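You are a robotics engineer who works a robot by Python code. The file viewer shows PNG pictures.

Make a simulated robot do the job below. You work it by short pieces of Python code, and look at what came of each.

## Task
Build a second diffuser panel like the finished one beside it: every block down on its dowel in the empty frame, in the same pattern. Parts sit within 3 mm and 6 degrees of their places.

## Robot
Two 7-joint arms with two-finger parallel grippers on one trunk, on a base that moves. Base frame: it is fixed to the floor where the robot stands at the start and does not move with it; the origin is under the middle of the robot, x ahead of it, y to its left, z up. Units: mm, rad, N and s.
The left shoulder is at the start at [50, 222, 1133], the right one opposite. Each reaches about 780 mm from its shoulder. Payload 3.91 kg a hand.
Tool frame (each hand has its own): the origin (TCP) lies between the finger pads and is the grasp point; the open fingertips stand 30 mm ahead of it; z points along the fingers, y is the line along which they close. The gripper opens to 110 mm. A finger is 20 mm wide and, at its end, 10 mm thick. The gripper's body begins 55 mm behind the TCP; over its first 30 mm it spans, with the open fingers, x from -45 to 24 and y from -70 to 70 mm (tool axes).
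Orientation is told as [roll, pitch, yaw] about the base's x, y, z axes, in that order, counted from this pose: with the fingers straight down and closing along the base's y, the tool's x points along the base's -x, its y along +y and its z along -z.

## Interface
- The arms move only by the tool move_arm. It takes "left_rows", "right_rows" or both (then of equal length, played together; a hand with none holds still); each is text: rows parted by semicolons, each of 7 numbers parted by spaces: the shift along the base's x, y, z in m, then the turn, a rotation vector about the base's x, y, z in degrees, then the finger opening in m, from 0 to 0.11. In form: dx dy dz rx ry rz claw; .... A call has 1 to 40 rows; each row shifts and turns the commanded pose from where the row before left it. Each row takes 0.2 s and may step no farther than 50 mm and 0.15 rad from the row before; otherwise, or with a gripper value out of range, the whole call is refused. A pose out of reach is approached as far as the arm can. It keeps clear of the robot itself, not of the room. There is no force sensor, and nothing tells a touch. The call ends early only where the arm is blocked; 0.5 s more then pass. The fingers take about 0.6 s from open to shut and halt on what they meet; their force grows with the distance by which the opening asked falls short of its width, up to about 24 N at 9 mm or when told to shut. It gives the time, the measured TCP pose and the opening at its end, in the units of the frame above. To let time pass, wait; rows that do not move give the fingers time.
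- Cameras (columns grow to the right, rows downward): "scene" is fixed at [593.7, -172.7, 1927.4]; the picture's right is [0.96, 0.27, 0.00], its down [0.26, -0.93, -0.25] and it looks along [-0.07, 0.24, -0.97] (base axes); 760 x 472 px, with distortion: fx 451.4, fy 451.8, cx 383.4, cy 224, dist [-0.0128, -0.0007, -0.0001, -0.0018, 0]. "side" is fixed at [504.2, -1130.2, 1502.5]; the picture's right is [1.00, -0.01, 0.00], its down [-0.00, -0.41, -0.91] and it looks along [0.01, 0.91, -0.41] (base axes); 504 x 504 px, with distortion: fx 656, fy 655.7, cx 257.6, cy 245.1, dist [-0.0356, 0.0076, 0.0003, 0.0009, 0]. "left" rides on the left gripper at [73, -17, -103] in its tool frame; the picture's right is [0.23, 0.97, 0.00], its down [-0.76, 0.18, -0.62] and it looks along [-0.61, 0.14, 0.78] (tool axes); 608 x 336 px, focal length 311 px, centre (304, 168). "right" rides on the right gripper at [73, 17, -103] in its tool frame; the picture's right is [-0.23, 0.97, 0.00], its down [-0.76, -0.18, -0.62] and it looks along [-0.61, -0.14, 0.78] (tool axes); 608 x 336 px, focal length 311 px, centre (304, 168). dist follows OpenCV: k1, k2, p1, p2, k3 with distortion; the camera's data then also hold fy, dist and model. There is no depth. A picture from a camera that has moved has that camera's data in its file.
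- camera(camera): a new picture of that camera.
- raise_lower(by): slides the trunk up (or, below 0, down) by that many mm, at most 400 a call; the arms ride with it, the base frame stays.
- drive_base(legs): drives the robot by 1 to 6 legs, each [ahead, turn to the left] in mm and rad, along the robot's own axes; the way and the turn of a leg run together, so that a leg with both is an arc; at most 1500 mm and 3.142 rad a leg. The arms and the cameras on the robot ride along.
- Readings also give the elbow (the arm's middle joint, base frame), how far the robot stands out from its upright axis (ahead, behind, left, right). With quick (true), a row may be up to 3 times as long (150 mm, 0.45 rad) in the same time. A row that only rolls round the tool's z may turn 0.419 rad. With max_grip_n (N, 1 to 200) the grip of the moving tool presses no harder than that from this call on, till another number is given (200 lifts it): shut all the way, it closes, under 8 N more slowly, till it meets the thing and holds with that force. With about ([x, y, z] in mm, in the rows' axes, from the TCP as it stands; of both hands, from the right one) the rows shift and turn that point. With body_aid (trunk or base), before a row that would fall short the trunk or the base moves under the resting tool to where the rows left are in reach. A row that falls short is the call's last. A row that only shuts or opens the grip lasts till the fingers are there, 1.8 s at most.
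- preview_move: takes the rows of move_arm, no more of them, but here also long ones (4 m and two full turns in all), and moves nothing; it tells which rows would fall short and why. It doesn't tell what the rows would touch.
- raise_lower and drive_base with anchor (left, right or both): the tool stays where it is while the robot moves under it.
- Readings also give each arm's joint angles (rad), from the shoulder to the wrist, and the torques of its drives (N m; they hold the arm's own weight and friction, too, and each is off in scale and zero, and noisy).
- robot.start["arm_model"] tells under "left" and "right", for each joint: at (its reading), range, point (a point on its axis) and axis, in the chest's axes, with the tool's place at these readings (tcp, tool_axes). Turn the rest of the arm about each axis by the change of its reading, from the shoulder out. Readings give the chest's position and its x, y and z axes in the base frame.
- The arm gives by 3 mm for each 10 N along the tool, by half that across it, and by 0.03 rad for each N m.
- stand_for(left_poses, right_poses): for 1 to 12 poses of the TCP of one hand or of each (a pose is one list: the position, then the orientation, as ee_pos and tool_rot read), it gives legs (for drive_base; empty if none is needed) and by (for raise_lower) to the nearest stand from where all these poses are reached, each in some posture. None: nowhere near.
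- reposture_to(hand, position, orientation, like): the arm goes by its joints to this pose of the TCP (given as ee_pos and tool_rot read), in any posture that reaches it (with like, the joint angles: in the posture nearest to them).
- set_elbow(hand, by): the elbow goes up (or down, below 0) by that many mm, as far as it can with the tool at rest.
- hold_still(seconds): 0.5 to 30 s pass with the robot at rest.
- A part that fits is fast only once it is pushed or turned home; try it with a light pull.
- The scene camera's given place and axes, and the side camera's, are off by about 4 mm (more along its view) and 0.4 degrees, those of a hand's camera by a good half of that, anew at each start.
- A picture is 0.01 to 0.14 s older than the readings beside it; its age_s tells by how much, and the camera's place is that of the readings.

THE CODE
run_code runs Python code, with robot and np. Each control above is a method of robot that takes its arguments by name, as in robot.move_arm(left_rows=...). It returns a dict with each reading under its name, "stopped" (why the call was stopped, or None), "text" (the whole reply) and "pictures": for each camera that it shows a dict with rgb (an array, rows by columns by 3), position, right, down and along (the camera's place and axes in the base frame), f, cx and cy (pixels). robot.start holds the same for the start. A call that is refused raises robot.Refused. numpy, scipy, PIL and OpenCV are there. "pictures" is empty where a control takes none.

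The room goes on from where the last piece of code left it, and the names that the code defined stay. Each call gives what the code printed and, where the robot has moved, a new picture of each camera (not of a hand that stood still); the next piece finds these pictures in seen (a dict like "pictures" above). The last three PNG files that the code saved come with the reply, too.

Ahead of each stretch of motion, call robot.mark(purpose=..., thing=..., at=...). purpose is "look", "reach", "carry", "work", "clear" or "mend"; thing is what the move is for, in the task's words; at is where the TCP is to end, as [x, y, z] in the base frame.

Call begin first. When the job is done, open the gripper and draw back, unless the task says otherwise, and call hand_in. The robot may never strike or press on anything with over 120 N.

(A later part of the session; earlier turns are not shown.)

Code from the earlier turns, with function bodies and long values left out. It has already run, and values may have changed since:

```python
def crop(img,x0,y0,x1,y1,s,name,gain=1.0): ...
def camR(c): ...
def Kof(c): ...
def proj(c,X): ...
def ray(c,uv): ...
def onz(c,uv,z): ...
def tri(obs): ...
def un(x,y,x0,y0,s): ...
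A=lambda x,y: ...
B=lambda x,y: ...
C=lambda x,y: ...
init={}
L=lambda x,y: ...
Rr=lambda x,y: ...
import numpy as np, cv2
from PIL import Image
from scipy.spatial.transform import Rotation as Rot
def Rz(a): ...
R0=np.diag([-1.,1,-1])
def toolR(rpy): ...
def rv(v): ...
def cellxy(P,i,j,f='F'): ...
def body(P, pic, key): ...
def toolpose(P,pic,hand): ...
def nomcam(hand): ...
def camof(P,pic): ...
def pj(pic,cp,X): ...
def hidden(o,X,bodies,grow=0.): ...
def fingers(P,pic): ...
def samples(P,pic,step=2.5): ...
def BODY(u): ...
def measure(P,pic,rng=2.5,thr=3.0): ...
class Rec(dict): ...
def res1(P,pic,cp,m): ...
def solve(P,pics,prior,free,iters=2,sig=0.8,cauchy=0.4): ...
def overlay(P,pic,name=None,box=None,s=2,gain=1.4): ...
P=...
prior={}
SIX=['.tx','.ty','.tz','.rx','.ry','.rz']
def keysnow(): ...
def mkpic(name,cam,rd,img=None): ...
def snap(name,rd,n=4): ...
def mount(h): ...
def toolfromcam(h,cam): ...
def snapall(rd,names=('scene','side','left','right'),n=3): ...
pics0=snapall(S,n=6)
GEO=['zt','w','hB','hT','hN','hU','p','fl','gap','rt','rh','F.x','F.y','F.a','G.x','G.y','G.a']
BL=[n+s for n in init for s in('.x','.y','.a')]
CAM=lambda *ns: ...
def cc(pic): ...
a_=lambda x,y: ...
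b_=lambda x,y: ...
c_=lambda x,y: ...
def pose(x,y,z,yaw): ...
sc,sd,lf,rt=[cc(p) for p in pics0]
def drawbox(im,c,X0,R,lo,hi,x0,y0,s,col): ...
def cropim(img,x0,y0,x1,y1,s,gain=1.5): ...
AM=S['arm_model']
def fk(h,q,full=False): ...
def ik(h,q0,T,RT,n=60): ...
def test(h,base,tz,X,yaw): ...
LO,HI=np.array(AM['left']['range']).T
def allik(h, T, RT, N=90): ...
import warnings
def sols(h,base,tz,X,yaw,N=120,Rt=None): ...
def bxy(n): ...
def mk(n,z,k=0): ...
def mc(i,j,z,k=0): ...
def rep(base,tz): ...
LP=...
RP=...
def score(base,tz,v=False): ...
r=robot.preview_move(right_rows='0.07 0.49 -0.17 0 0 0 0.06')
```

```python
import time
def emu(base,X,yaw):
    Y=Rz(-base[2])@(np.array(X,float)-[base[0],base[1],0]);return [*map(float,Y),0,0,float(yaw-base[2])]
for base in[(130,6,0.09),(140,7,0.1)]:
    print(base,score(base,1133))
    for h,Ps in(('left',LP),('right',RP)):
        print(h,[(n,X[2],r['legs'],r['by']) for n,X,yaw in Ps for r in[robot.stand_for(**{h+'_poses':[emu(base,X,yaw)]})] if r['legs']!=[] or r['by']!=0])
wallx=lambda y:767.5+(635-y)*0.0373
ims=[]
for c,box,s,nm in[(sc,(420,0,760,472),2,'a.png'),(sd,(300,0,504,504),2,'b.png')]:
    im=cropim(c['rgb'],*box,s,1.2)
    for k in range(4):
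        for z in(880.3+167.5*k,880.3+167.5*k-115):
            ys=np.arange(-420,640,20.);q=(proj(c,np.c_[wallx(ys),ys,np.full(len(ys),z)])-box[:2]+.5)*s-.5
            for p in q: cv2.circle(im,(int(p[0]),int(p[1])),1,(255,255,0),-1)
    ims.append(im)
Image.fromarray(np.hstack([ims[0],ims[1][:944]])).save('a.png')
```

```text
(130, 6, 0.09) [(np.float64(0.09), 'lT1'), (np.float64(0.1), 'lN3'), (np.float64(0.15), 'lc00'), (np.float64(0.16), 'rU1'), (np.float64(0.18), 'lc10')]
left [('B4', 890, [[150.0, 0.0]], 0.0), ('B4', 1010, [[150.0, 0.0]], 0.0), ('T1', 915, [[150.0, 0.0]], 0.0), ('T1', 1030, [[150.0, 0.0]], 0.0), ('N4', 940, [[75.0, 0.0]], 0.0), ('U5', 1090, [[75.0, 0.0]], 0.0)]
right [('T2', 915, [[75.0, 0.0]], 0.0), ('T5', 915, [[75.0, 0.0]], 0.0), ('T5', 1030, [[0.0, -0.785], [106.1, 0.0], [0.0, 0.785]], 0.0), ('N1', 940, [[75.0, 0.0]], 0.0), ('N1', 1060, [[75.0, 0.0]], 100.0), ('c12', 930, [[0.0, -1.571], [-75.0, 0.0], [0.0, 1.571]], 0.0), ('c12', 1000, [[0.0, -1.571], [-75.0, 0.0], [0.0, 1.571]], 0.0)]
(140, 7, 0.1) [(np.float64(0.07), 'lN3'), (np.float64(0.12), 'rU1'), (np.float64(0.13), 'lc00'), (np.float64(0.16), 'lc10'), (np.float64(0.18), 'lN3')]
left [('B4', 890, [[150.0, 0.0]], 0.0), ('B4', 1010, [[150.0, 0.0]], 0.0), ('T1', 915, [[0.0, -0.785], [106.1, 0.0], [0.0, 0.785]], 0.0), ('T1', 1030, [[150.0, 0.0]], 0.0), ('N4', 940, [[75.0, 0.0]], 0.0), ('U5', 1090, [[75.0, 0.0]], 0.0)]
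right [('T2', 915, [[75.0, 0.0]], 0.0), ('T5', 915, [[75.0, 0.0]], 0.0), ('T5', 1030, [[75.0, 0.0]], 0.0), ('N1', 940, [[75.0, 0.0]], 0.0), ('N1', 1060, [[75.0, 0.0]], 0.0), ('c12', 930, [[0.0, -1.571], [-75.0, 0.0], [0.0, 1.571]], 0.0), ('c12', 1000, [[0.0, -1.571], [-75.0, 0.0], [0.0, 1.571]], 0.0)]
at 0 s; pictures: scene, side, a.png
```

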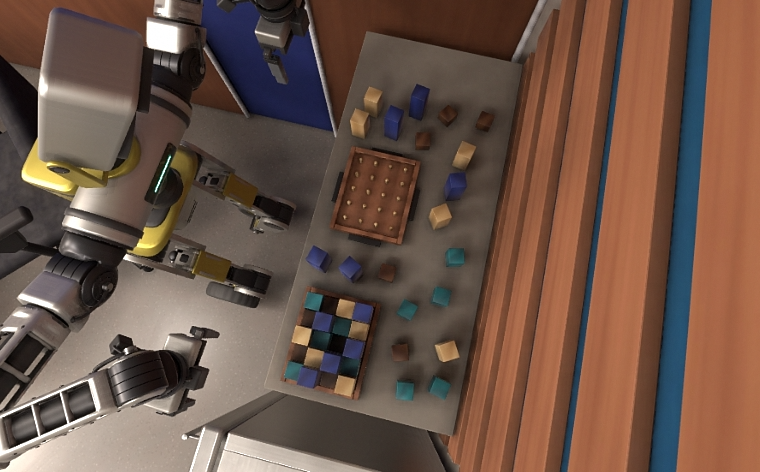

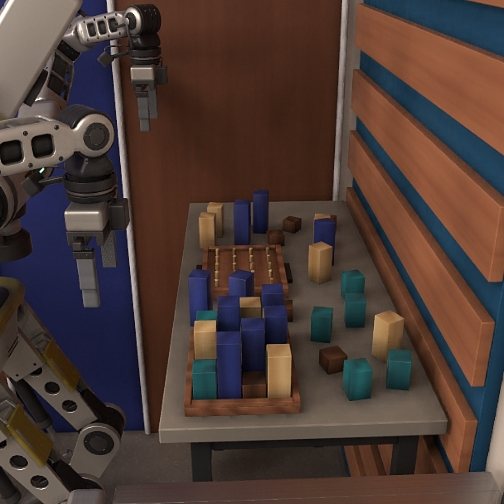

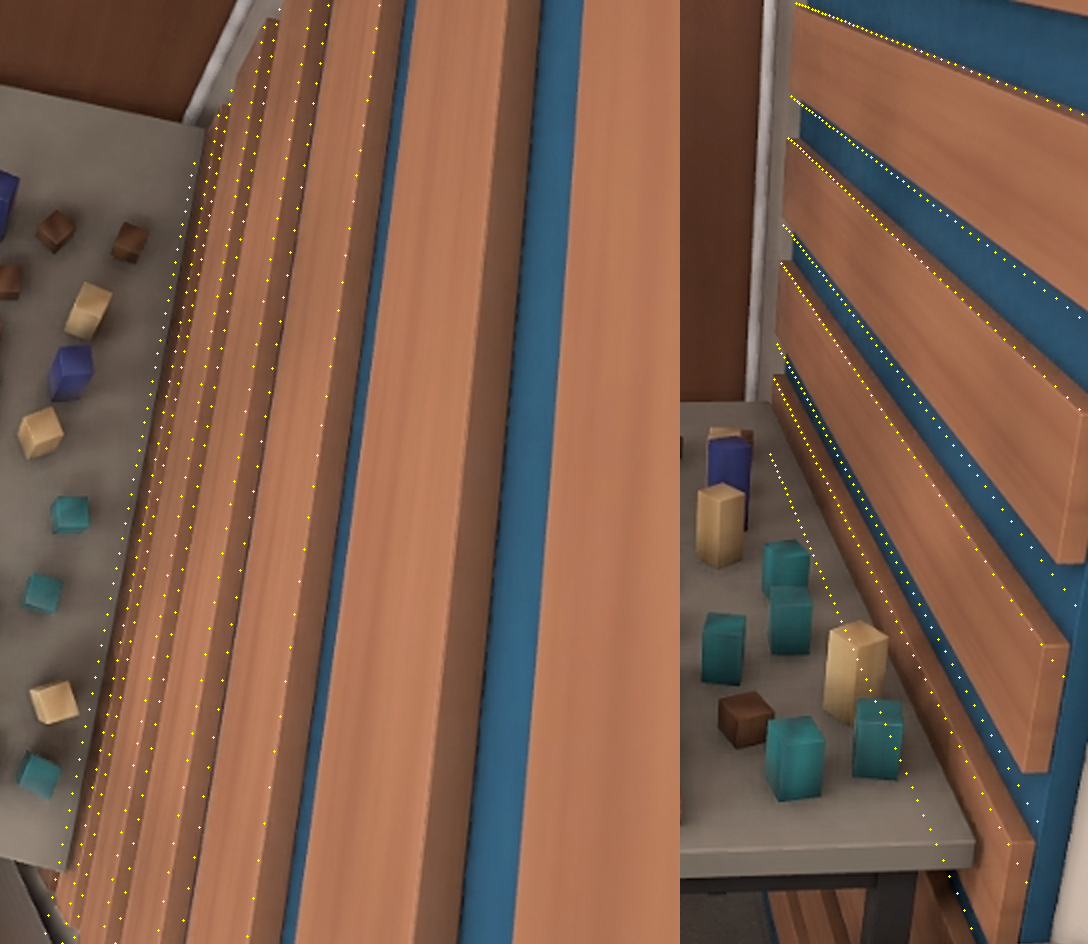

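```python
r=robot.preview_move(right_rows='0.35 -0.15 -0.12 0 0 -50 0.06');print(r['text'])
T=np.array([290.5+350,-312.6-150,1101.3-120+190])-[50,-222,1133];print(np.linalg.norm(T))
base=(135,6,0.09)
def bestq(h,X,yaw,base=(0,0,0),tz=1133):
    o=sols(h,base,tz,X,yaw,360)
    oo=o[(o[:,1]<1.57)&(o[:,5]>0)&(o[:,0]>0)&(o[:,6]<1.5)&(o[:,2]<0.5)]
    return oo[np.argmin(np.abs(oo[:,10]+tz-(X[2]+190)+30)-100*np.minimum(oo[:,7],0.3))]
for h,n,z in(('left','B5',1040),('right','B1',1040)):
    e=emu(base,[*bxy(n),z],P[n+'.a']);b=bestq(h,e[:3],e[5]);print(e,b)
    q0=np.array(AM[h]['at'])
    for s in np.linspace(0,1,9):
        T,RT,ax,pt=fk(h,q0+(b[:7]-q0)*s,True);print(np.round(T+[0,0,1133]),RT[:,2],np.round(pt[3]+[0,0,1133]))
```

```text
right hand would fall short: row 1 (row 1: joint 1, 2 at its end (1 is at the shoulder); short by 75.0 mm and 0.157 rad; no clear posture reaches the last pose from here; it does with the base 200.0 mm ahead and 0.0 to the left; with body_aid the robot looks for a place from which the rows are in reach)
638.7843924204786
[446.3120217809664, 273.73169482554806, 1040.0, 0, 0, 0.18025918267897087] [  1.97   0.96  -1.78   1.73  -1.33   1.66  -2.21   0.35 223.57 455.07  67.92]
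[ 276.  295. 1182.] [ 0. -0. -1.] [  53.  466. 1304.]
[ 283.  341. 1168.] [ 0.06 -0.14 -0.99] [  28.  491. 1260.]
[ 294.  369. 1142.] [ 0.1  -0.27 -0.96] [  24.  509. 1213.]
[ 315.  376. 1109.] [ 0.1  -0.38 -0.92] [  40.  518. 1169.]
[ 342.  362. 1078.] [ 0.07 -0.44 -0.9 ] [  73.  520. 1138.]
[ 371.  334. 1055.] [ 0.02 -0.44 -0.9 ] [ 115.  513. 1125.]
[ 399.  302. 1040.] [-0.03 -0.37 -0.93] [ 160.  500. 1132.]
[ 423.  279. 1034.] [-0.04 -0.22 -0.98] [ 198.  480. 1158.]
[ 446.  274. 1040.] [-0.  0. -1.] [ 224.  455. 1201.]
[419.59448965790625, -73.86108060000441, 1040.0, 0, 0, -0.10361641001422606] [  1.82   0.48  -1.56   1.73  -1.33   1.66  -1.77   0.35 314.86 341.32  68.  ]
[ 290. -313. 1102.] [ 0.  0. -1.] [  57. -484. 1276.]
[ 300. -334. 1089.] [ 0.05  0.18 -0.98] [  44. -508. 1219.]
[ 318. -333. 1068.] [ 0.07  0.35 -0.94] [  56. -519. 1162.]
[ 343. -309. 1048.] [ 0.05  0.47 -0.88] [  91. -517. 1115.]
[ 369. -265. 1035.] [-0.02  0.53 -0.85] [ 142. -502. 1088.]
[ 390. -209. 1031.] [-0.09  0.52 -0.85] [ 200. -476. 1084.]
[ 403. -152. 1033.] [-0.13  0.42 -0.9 ] [ 254. -438. 1105.]
[ 410. -104. 1036.] [-0.11  0.24 -0.97] [ 294. -393. 1146.]
[ 420.  -74. 1040.] [ 0. -0. -1.] [ 315. -341. 1201.]
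at 0 s; pictures: scene, side
```

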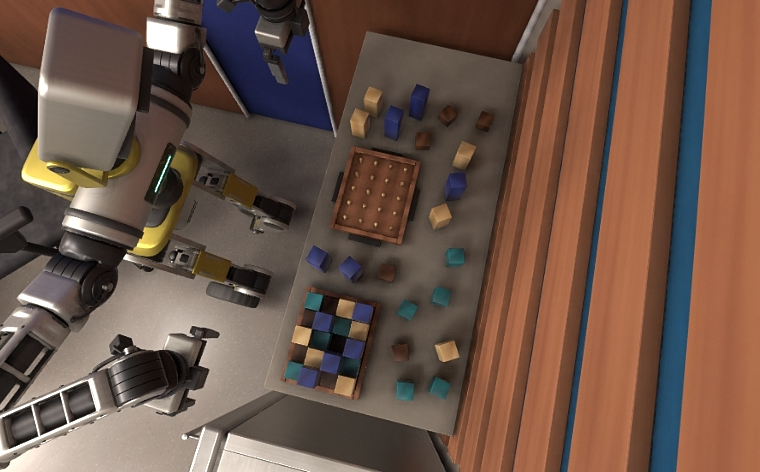

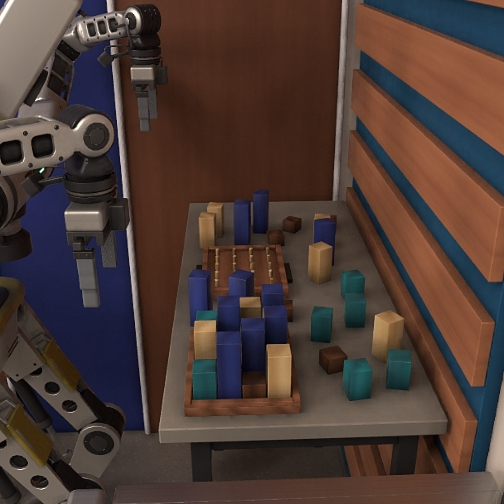

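```python
for h,n,z in(('left','B5',1070),('right','B1',1085)):
    e=emu(base,[*bxy(n),z],P[n+'.a']);b=bestq(h,e[:3],e[5])
    robot.mark(purpose='reach',thing='brown block',at=e[:3])
    rd=robot.reposture_to(hand=h,position=e[:3],orientation=e[3:],like=[float(v) for v in b[:7]])
    print(e,b);print(rd['text'])
```

```text
[446.3120217809664, 273.73169482554806, 1070.0, 0, 0, 0.18025918267897087] [  2.12   0.93  -1.89   1.69  -1.24   1.66  -2.24   0.35 218.84 448.71  95.66]
clock: 4.5
left_ee_pos: [446.4, 273.8, 1069.9]
left_tool_rot: [0.0, 0.0, 0.177]
left_gripper_width: 110.2
left_joint angles: [2.1, 0.93, -1.873, 1.688, -1.25, 1.665, -2.239]
left_joint torques: [10.42, -2.16, 5.78, -1.31, 0.05, 0.0, 0.02]
left_elbow: [220.2, 448.8, 1226.9]
right_ee_pos: [289.2, -312.3, 1102.4]
right_tool_rot: [-0.001, 0.001, 0.0]
right_gripper_width: 110.1
right_joint angles: [0.086, 2.047, 0.307, 2.203, -0.958, 1.581, -2.45]
right_joint torques: [5.57, 9.55, 3.86, -1.96, 0.09, -0.12, 0.08]
right_elbow: [55.2, -484.8, 1276.3]
trunk travel left (down, up): [-375.0, 107.0]
robot x, y, heading: [3.4, -3.4, -0.001]
stands out: [495.0, 293.0, 518.0, 558.0]
chest position: [-0.8, -0.3, 1134.3]
chest axes: [[1.0, 0.0, -0.0001], [0.0, 1.0, 0.0], [0.0001, 0.0, 1.0]]
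[419.59448965790625, -73.86108060000441, 1085.0, 0, 0, -0.10361641001422606] [  2.     0.46  -1.64   1.67  -1.18   1.65  -1.82   0.36 301.95 335.8  112.18]
clock: 8.7
left_ee_pos: [446.1, 273.8, 1070.1]
left_tool_rot: [-0.002, 0.0, 0.177]
left_gripper_width: 110.2
left_joint angles: [2.115, 0.927, -1.887, 1.684, -1.239, 1.662, -2.243]
left_joint torques: [10.94, -2.84, 5.5, -1.5, 0.0, -0.03, -0.02]
left_elbow: [219.6, 448.8, 1226.7]
right_ee_pos: [419.9, -73.4, 1084.9]
right_tool_rot: [-0.002, -0.004, -0.107]
right_gripper_width: 110.1
right_joint angles: [2.002, 0.456, -1.651, 1.67, -1.18, 1.644, -1.824]
right_joint torques: [15.6, 1.36, 5.14, -1.22, -0.03, -0.2, 0.13]
right_elbow: [304.5, -338.5, 1245.7]
trunk travel left (down, up): [-375.0, 107.0]
robot x, y, heading: [3.4, -3.4, -0.001]
stands out: [494.0, 293.0, 518.0, 395.0]
chest position: [-0.3, 0.5, 1132.0]
chest axes: [[1.0, 0.0, 0.0], [0.0, 1.0, 0.0], [0.0, 0.0, 1.0]]
at 9 s; pictures: scene, right, left, side
```

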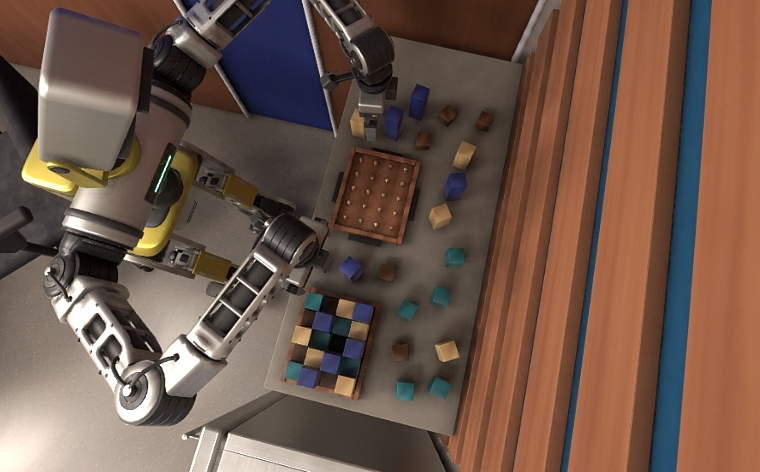

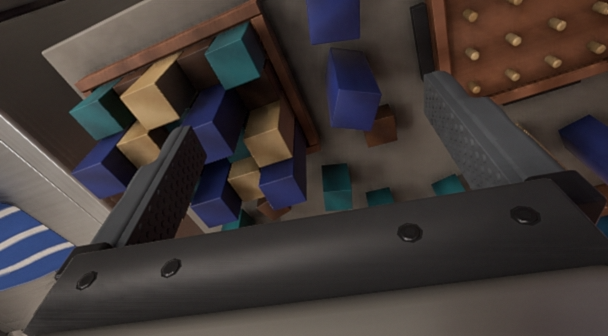

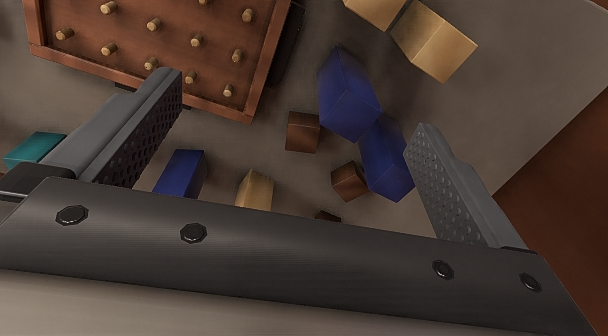

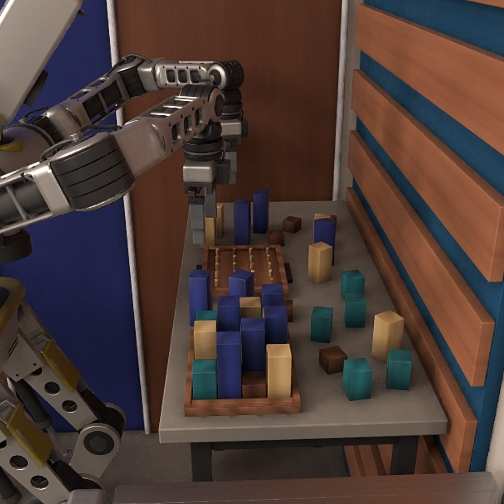

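```python
np.set_printoptions(precision=2,suppress=True,linewidth=170,legacy='1.25')
pics1=snapall(rd,('left','right'),3)
for h in('left','right'): 
    t,R=pics1[0]['tool'][h][:2];print(h,t,Rot.from_matrix(R@R0).as_euler('xyz')*1000)
P['dr']=4.;P['dh']=14.;prior['dr']=(4,0.5);prior['dh']=(14,2)
allp=pics0+pics1
def QS(ps): return [p['pose'][p['name']]+s for p in ps if p['name'] in('left','right') for s in SIX]
for rng in(3,2.5,2,1.5,1.5,1.2):
    for p in allp: measure(P,p,rng)
    sd_,st=solve(P,allp,prior,GEO+['dh','dr']+BL+CAM('scene','side','left','right')+QS(allp),cauchy=rng/3,iters=2);print(st)
print({k:(round(P[k],3),round(sd_[k],2)) for k in GEO+['dh','dr']})
print({k:round(P[k],4) for k in CAM('scene','side','left','right')})
overlay(P,pics1[0],'a.png',(0,0,500,230),3);overlay(P,pics1[1],'b.png',(50,0,608,230),3)
def prev(h,poses,st):
    t,R=st;rows=[]
    for X,Rt in poses:
        d=(np.array(X)-t)/1000;w=np.degrees(Rot.from_matrix(Rt@R.T).as_rotvec())
        rows.append(' '.join('%.4f'%v for v in[*d,*w,0.055]));t,R=np.array(X),Rt
    return robot.preview_move(**{h+'_rows':';'.join(rows)})['text']
for base in[(135,6,0.09)]:
  for h,Ps in(('left',LP),('right',RP)):
    for n,X,yaw in Ps:
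        e=emu(base,X,yaw);print(h,n,X[2],prev(h,[(e[:3],Rz(e[5])@R0)],pics1[0]['tool'][h][:2])[:230])
```

```text
left [ 445.76  272.63 1068.53] [ -1.96   1.9  175.24]
right [ 420.14  -72.04 1084.99] [  -2.52   -3.42 -104.87]
(5567, 0.2453976678041865)
(5531, 0.2206538656783652)
(5516, 0.2159686751353358)
(5482, 0.20863696871205803)
(5477, 0.20354539374480368)
(5443, 0.1929069433693738)
{'zt': (849.042, 1.44), 'w': (35.533, 0.06), 'hB': (29.025, 0.23), 'hT': (54.171, 0.25), 'hN': (79.311, 0.25), 'hU': (104.026, 0.26), 'p': (38.026, 0.05), 'fl': (16.082, 0.24), 'gap': (2.872, 0.2), 'rt': (10.069, 0.29), 'rh': (23.306, 0.43), 'F.x': (482.115, 1.19), 'F.y': (149.463, 1.13), 'F.a': (0.037, 0.0), 'G.x': (482.657, 1.19), 'G.y': (-215.856, 1.18), 'G.a': (0.037, 0.0), 'dh': (13.88, 0.41), 'dr': (3.841, 0.07)}
{'scene.tx': 1.128, 'scene.ty': 0.2859, 'scene.tz': 1.7902, 'scene.rx': 0.0069, 'scene.ry': 0.0007, 'scene.rz': -0.0006, 'side.tx': 0.1669, 'side.ty': -2.7101, 'side.tz': -1.6714, 'side.rx': 0.0005, 'side.ry': -0.0018, 'side.rz': -0.0004, 'left.tx': -2.9138, 'left.ty': 2.268, 'left.tz': 0.017, 'left.rx': 0.0013, 'left.ry': 0.0023, 'left.rz': 0.0023, 'right.tx': 0.0127, 'right.ty': -2.864, 'right.tz': 0.0373, 'right.rx': -0.0006, 'right.ry': -0.0026, 'right.rz': -0.0019}
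left B3 890 every row is in reach
left B4 890 every row is in reach
left B5 890 every row is in reach
left B4 1010 every row is in reach
left T1 915 every row is in reach
left T1 1030 every row is in reach
left N2 940 every row is in reach
left N3 940 every row is in reach
left N3 1060 every row is in reach
left N4 940 every row is in reach
left U3 965 every row is in reach
left U4 965 every row is in reach
left U5 1090 every row is in reach
left c00 930 every row is in reach
left c10 905 every row is in reach
left c20 955 every row is in reach
left c01 905 every row is in reach
left c11 1090 every row is in reach
right T2 915 every row is in reach
right T4 915 every row is in reach
right T5 915 every row is in reach
right T5 1030 every row is in reach
right N1 940 every row is in reach
right N1 1060 every row is in reach
right U1 965 every row is in reach
right U1 1090 every row is in reach
right c30 905 every row is in reach
right c12 930 every row is in reach
right c12 1000 every row is in reach
right c21 930 every row is in reach
at 9 s; pictures: scene, side, a.png, b.png
```

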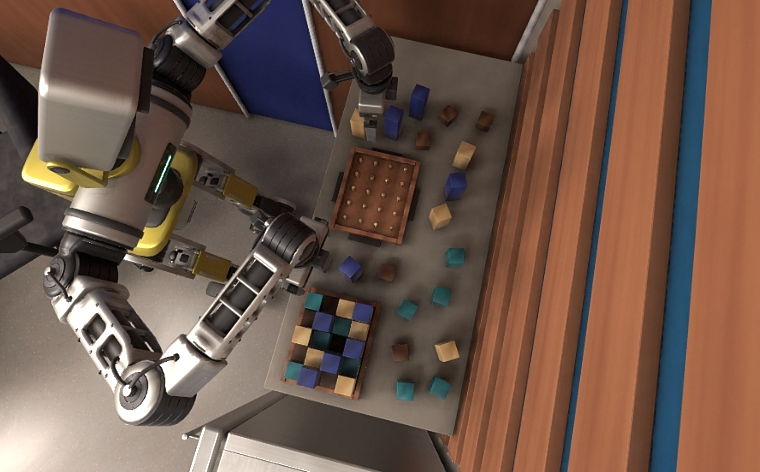

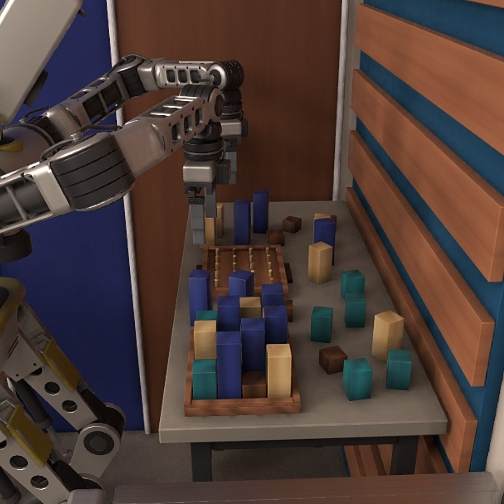

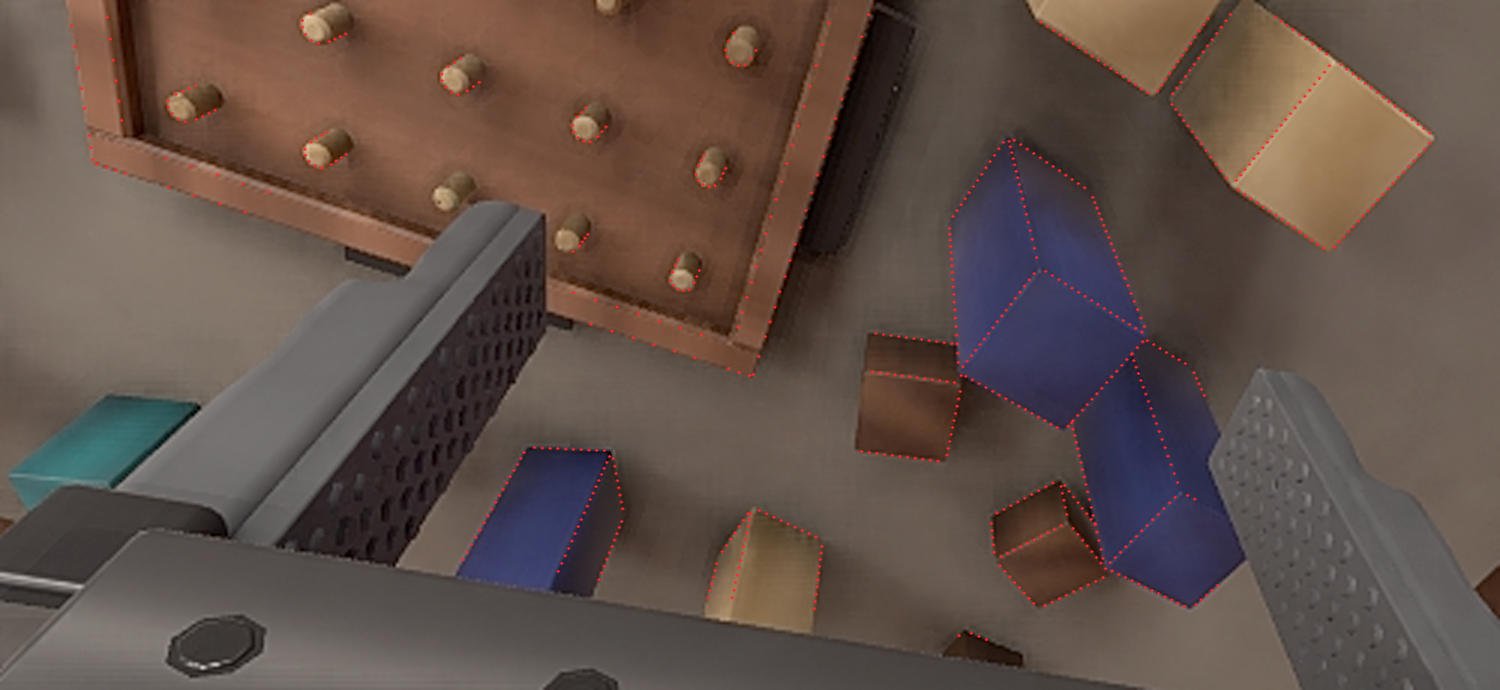

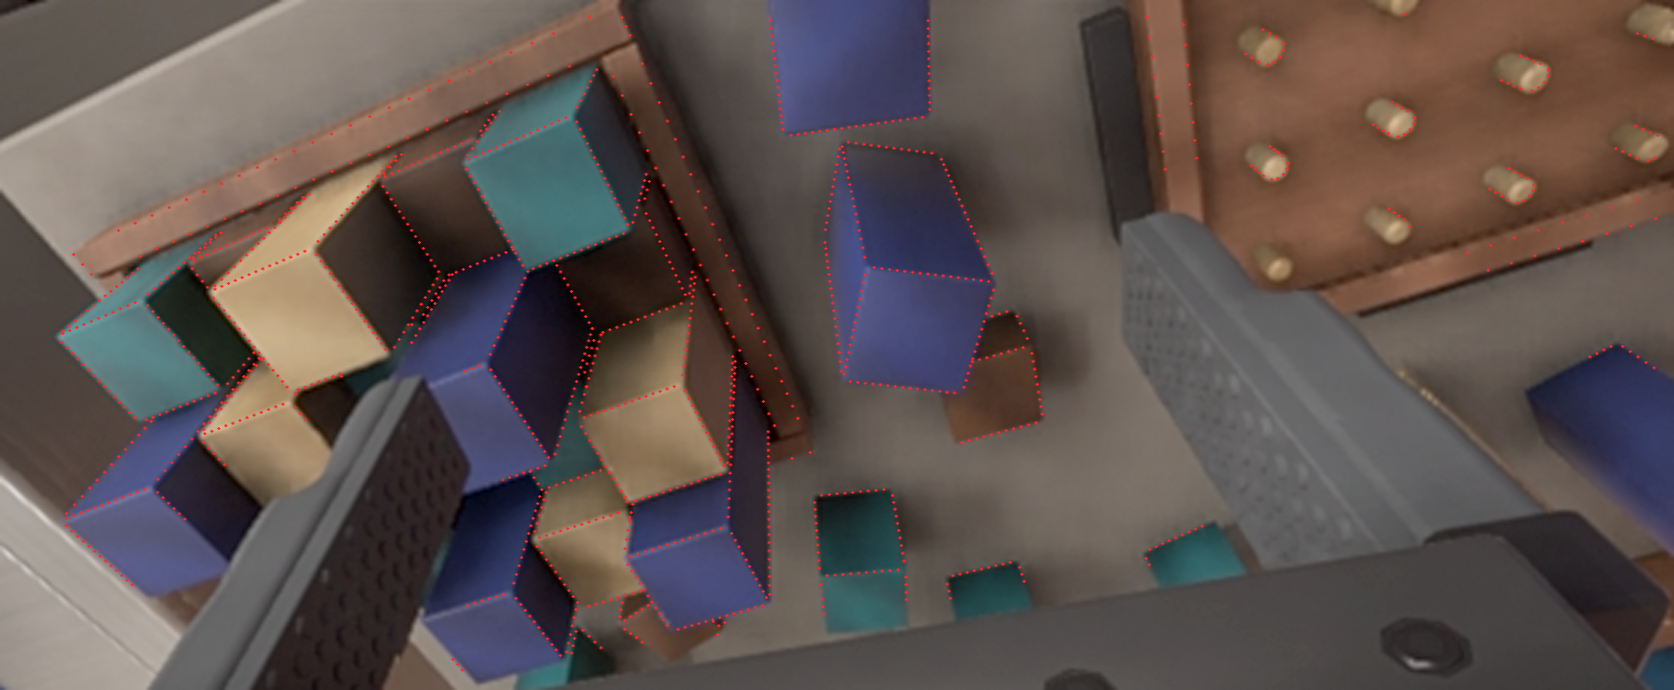

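```python
robot.mark(purpose='reach',thing='brown block',at=[*bxy('B1'),1085])
rd=robot.drive_base(legs=[[135,0.09]]);print(rd['text'])
pics2=snapall(rd,('left','right'),3)
for h in('left','right'): 
    t,R=pics2[0]['tool'][h][:2];print(h,t,Rot.from_matrix(R@R0).as_euler('xyz')*1000)
ims=[]
for p in pics2:
    im=overlay(P,p,None,(0,0,608,230),2.5);pos,R=toolpose(P,p,p['name']);g=55.05
    for s in(-1,1): drawbox(im,cc(p),pos,R,(-10,s*g,0),(10,s*(g+10),30),0,0,2.5,(0,255,0))
    ims.append(im)
Image.fromarray(np.vstack(ims)).save('a.png')
```

```text
clock: 10.3
left_ee_pos: [555.0, 318.3, 1069.5]
left_tool_rot: [-0.003, 0.001, 0.268]
left_gripper_width: 110.2
left_joint angles: [2.114, 0.927, -1.887, 1.686, -1.239, 1.662, -2.243]
left_joint torques: [11.16, -2.29, 5.46, -1.58, 0.01, 0.0, -0.02]
left_elbow: [314.2, 472.8, 1227.6]
right_ee_pos: [560.6, -29.8, 1084.3]
right_tool_rot: [-0.001, -0.004, -0.016]
right_gripper_width: 110.1
right_joint angles: [2.002, 0.457, -1.649, 1.672, -1.18, 1.644, -1.822]
right_joint torques: [15.51, 1.48, 5.13, -1.44, 0.1, -0.1, 0.04]
right_elbow: [466.7, -304.9, 1246.5]
trunk travel left (down, up): [-374.0, 108.0]
robot x, y, heading: [135.1, 7.2, 0.093]
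stands out: [495.0, 293.0, 518.0, 395.0]
chest position: [135.4, 6.3, 1132.1]
chest axes: [[0.9959, 0.0902, -0.0004], [-0.0902, 0.9959, 0.0], [0.0004, 0.0, 1.0]]
left [ 555.04  319.18 1068.98] [ -0.95   2.76 265.35]
right [ 560.9   -27.75 1084.71] [ -0.08  -1.44 -14.24]
at 10 s; pictures: scene, right, left, side, a.png
```

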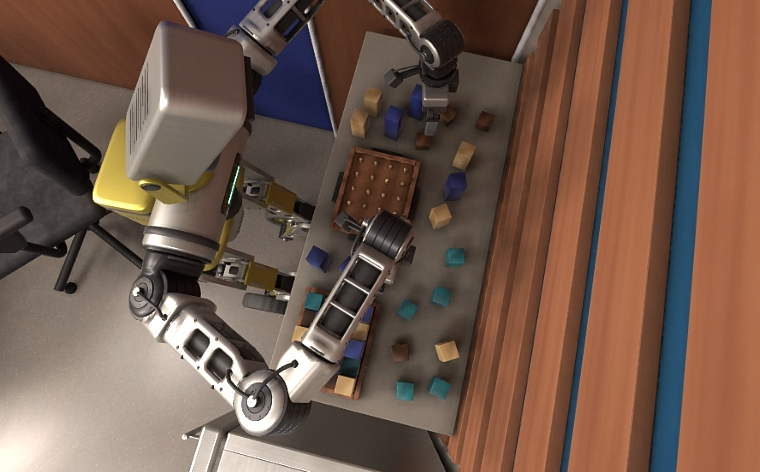

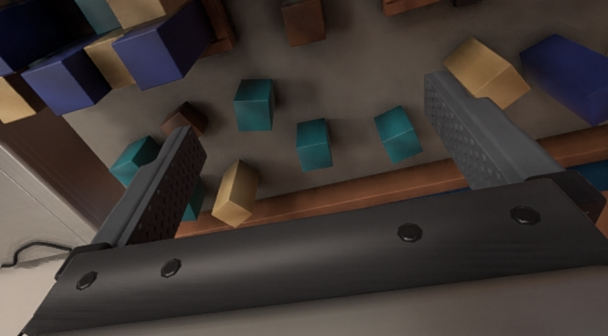

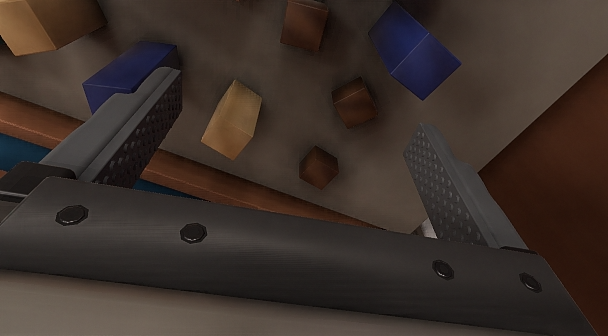

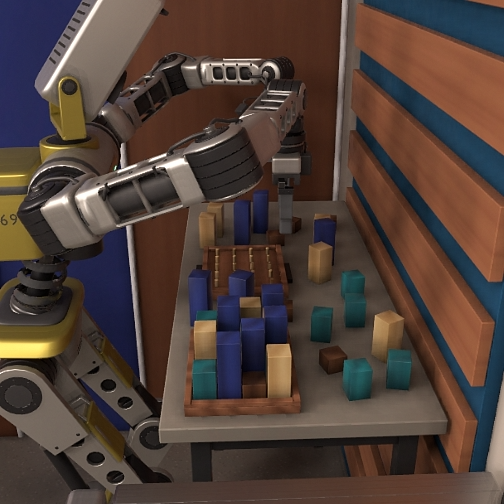

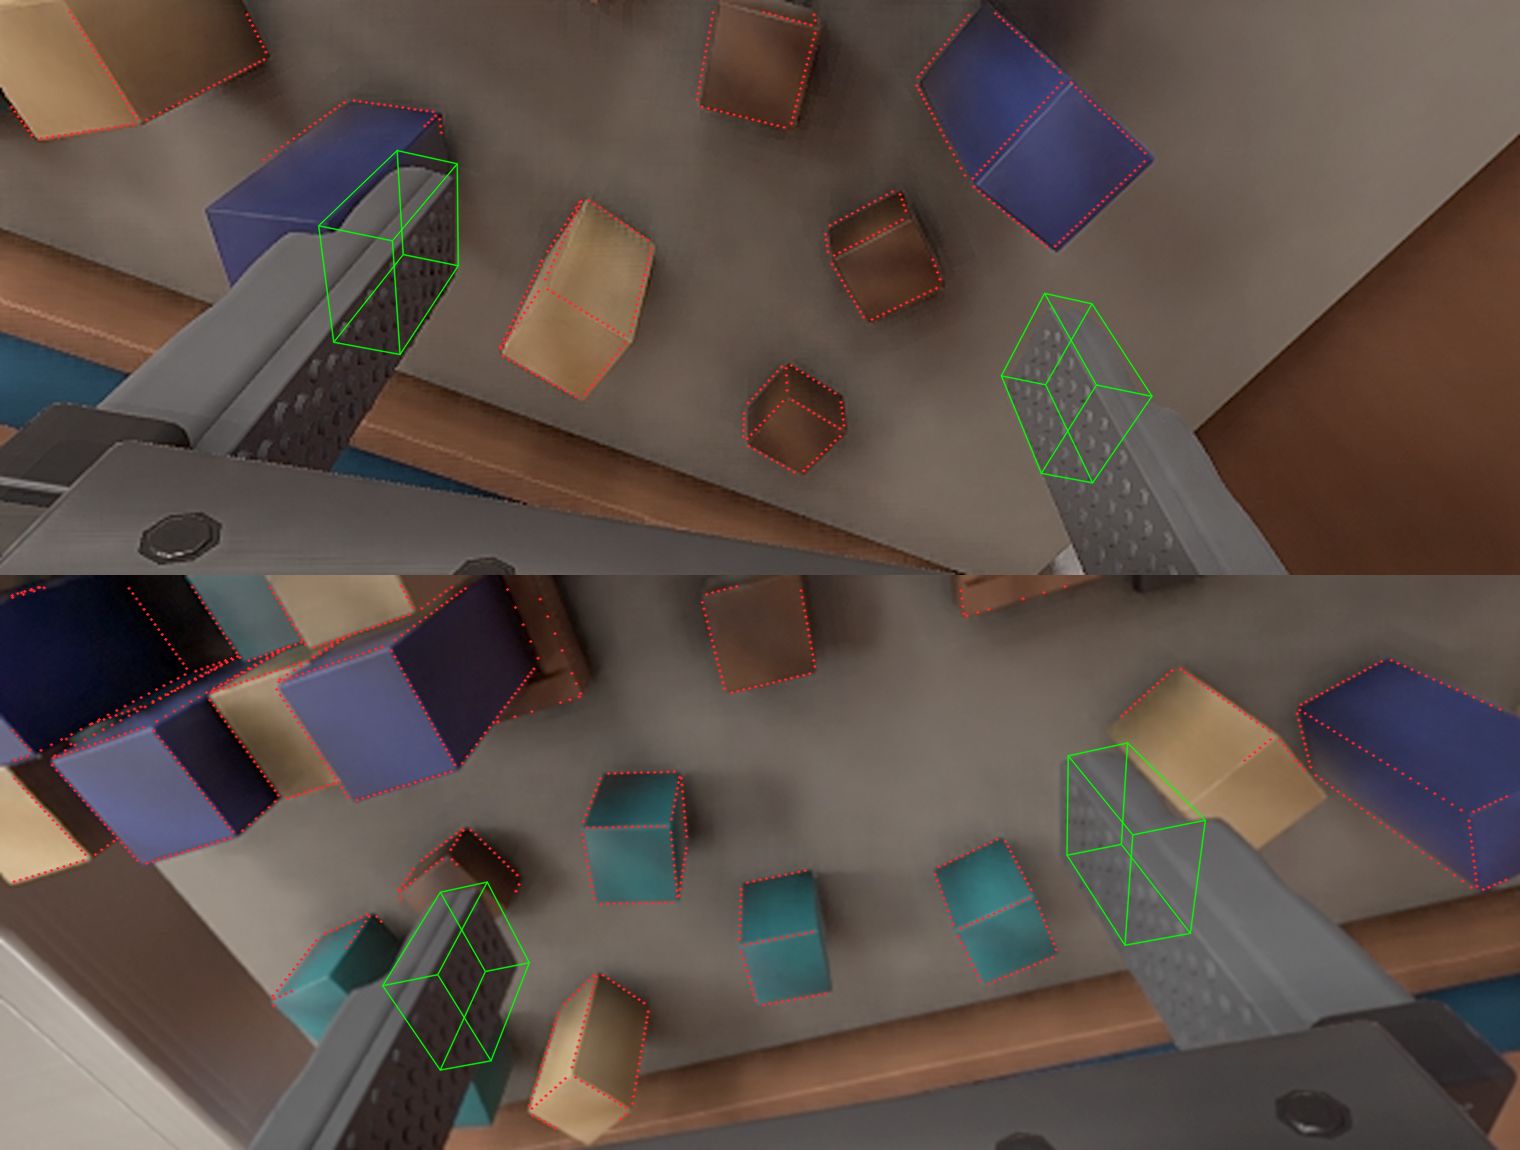

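```python
ims=[]
for p,boxes in((pics2[0],[(120,55,200,145),(390,110,470,200)]),(pics2[1],[(408,55,488,145),(138,110,218,200)])):
    row=[]
    for b in boxes:
        im=cropim(p['cam']['rgb'],*b,7,1.8)
        row.append(im if p['name']=='left' else im[:,::-1])
    ims.append(np.hstack(row))
Image.fromarray(np.vstack(ims)).save('a.png')
```

```text
at 10 s; pictures: a.png
```

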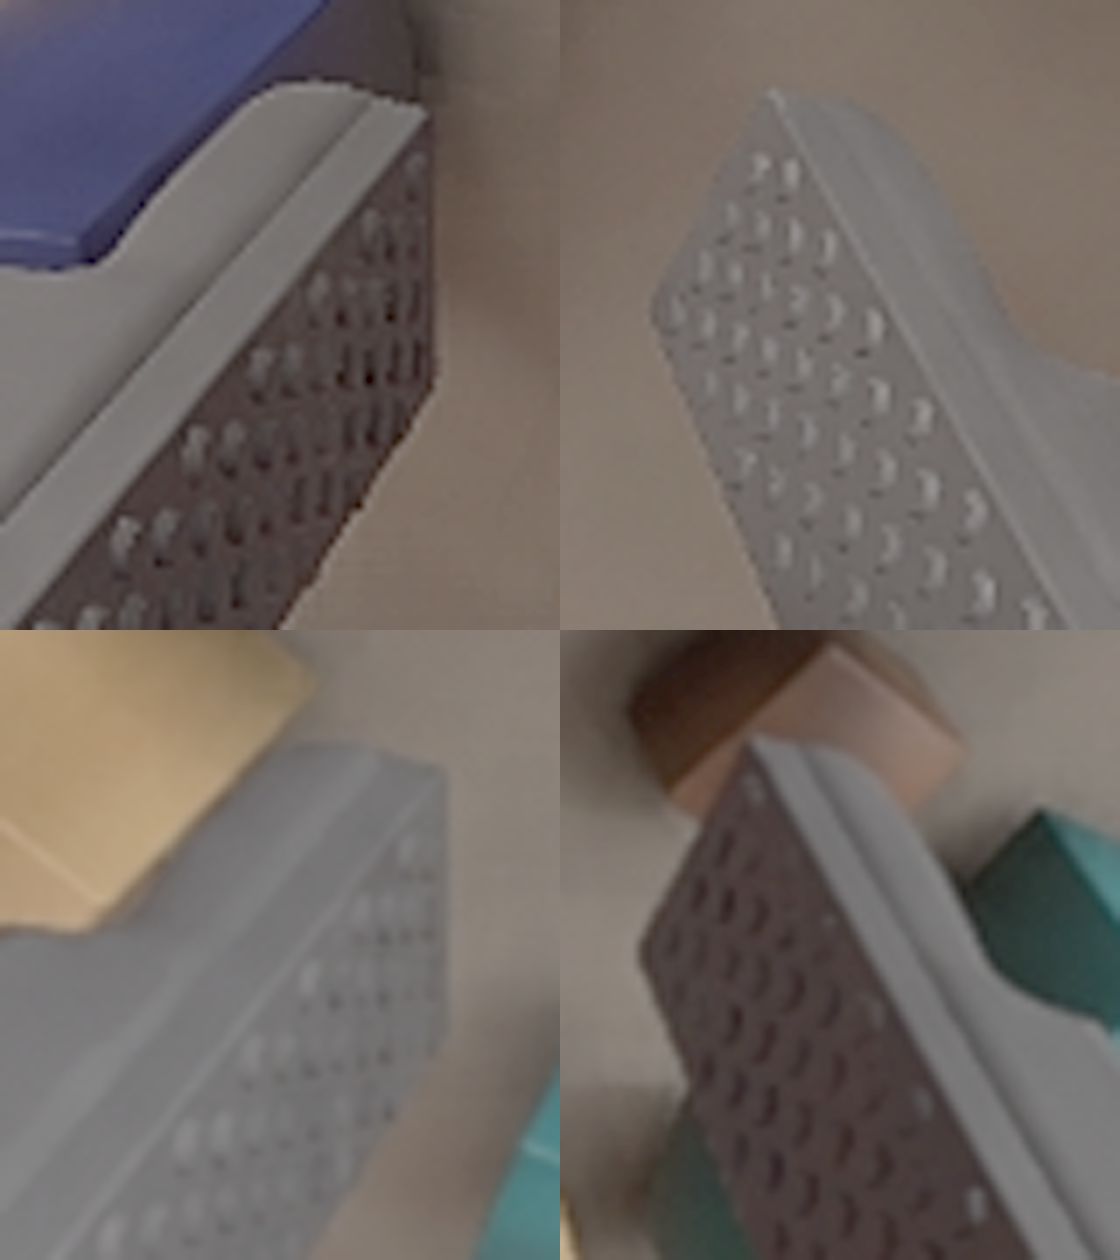

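```python
_body=body
def body(P,pic,key):
    if key[0]=='pad':
        pos,R=toolpose(P,pic,pic['name'])
        return pos+R@np.array([0,0,P['fz']]),R,np.array([P['fx'],55.05+P['fy'],0])
    return _body(P,pic,key)
P.update(fx=10.,fy=0.,fz=30.);prior.update(fx=(10,0.5),fy=(0,0.3),fz=(30,0.3))
padobs={'left':[((1,-1),un(429,106,120,55,7)),((-1,-1),un(436,382,120,55,7)),((1,1),un(213,88,390,110,7)),((-1,1),un(91,310,390,110,7))],
'right':[((1,1),un(559-446,138,408,55,7)),((-1,1),un(559-450,413,408,55,7)),((1,-1),un(559-193,103,138,110,7)),((-1,-1),un(559-78,325,138,110,7))]}
padpics=[]
for p in pics2:
    o=padobs[p['name']];pp=dict(p);pp['fixedmeas']=True
    pp['meas']=[dict(key=('pad',),loc=np.array([[*l,0] for l,u in o for k in(0,1)],float),n=np.array([n for l,u in o for n in((1,0),(0,1))],float),m=np.array([u for l,u in o for k in(0,1)]),w=np.full(8,3.))]
    padpics.append(pp)
allp=pics0+pics1+pics2
for k in QS(allp): prior[k]=(0,0.7 if k[-2]=='t' else 0.0018)
GLOB=GEO+['dh','dr','fx','fy','fz']+CAM('scene','side','left','right')
solve(P,allp[:6]+padpics,prior,GLOB+BL+QS(allp),cauchy=5,iters=2)
for rng in(3,2.5,2,1.5,1.5,1.2,1.2):
    for p in allp: measure(P,p,rng)
    sd_,st=solve(P,allp+padpics,prior,GLOB+BL+QS(allp),cauchy=max(rng/3,0.5),iters=2);print(st)
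def showglob(sd_): 
    print(' '.join('%s=%.3f(%.2f)'%(k,P[k],sd_[k]) for k in GLOB if k in sd_ and '.r' not in k and '.t' not in k))
    for n in('scene','side','left','right'): print(n,np.array([P[n+s]*(1000 if s[1]=='r' else 1) for s in SIX]),np.array([sd_.get(n+s,0)*(1000 if s[1]=='r' else 1) for s in SIX]))
showglob(sd_)
for p in padpics: print(res1(P,p,camof(P,p),p['meas'][0]))
for p in allp[2:]:
    q=p['pose'][p['name']];print(p['name'],np.array([P[q+s]*(1000 if s[1]=='r' else 1) for s in SIX]))
for n in sorted(init): print(n,round(P[n+'.x'],1),round(P[n+'.y'],1),round(np.degrees(P[n+'.a']),1),round(sd_[n+'.x'],2),round(np.degrees(sd_[n+'.a']),2))
```

```text
(7180, 0.22731393577827738)
(7205, 0.22322606057770505)
(7181, 0.21261414120759636)
(7157, 0.20199290483070922)
(7138, 0.19926554711091243)
(7096, 0.18978836935403326)
(7095, 0.18898642544168318)
zt=848.486(0.91) w=35.376(0.05) hB=28.856(0.19) hT=53.809(0.19) hN=78.835(0.19) hU=103.642(0.21) p=37.934(0.05) fl=16.290(0.19) gap=2.827(0.18) rt=10.044(0.26) rh=23.104(0.39) F.x=481.844(0.52) F.y=150.303(0.35) F.a=0.040(0.00) G.x=482.890(0.55) G.y=-213.925(0.45) G.a=0.039(0.00) dh=13.235(0.36) dr=3.864(0.07) fx=9.716(0.07) fy=0.223(0.25) fz=29.872(0.29)
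scene [ 0.67  2.04 -2.19  6.75  0.86  1.16] [2.06 1.69 1.24 1.58 1.94 1.05]
side [ 2.54  2.04 -4.03  0.65  0.25 -0.51] [1.33 1.58 1.19 0.62 0.94 0.99]
left [-2.07  1.47  3.    3.64  1.2   3.98] [0.38 0.25 0.64 1.38 1.4  0.9 ]
right [-0.04 -0.9   1.16 -0.06 -2.87 -0.28] [0.38 0.23 0.65 1.3  1.24 0.92]
[ 0.39 -0.23 -0.17  0.12 -0.18 -0.12 -0.03  0.16]
[-0.07  0.08  0.2  -0.51 -0.14  0.3   0.14 -0.03]
left [ 0.21  0.18  0.03 -0.63  0.99  0.09]
right [ 0.2   0.11  0.28  1.41 -0.68 -0.53]
left [ 0.04  1.18  0.96  0.94 -0.58  0.84]
right [ 0.08 -0.72 -0.73 -0.4   0.38 -0.24]
left [-0.13 -0.15 -0.07 -0.51 -0.89  0.67]
right [-0.51 -0.71 -0.29  0.18 -0.04 -0.94]
B1 561.3 -28.8 -1.0 0.57 0.61
B2 638.9 -195.3 21.4 0.68 0.88
B3 601.2 405.3 -30.9 0.68 0.65
B4 697.1 416.5 -6.8 0.81 0.96
B5 556.9 319.2 14.8 0.6 0.6
N1 736.1 -162.3 31.7 0.75 0.67
N2 410.9 375.8 -7.3 0.52 0.34
N3 396.0 309.7 -6.3 0.5 0.49
N4 665.1 297.1 -10.1 0.69 0.41
N5 646.2 131.1 36.4 0.63 0.39
T1 704.9 47.9 16.6 0.7 0.66
T2 695.6 -50.0 -1.4 0.7 0.91
T3 628.5 -100.2 -12.7 0.63 0.51
T4 669.0 -268.0 11.0 0.72 0.7
T5 739.8 -242.1 -9.9 0.81 1.32
U1 405.2 -46.7 -11.8 0.48 0.36
U2 482.1 -49.6 -26.6 0.52 0.4
U3 477.5 327.8 -8.9 0.54 0.4
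U4 522.7 399.7 -7.8 0.59 0.31
U5 662.0 208.7 22.0 0.65 0.43
at 10 s; pictures: none, as the robot has not moved
```

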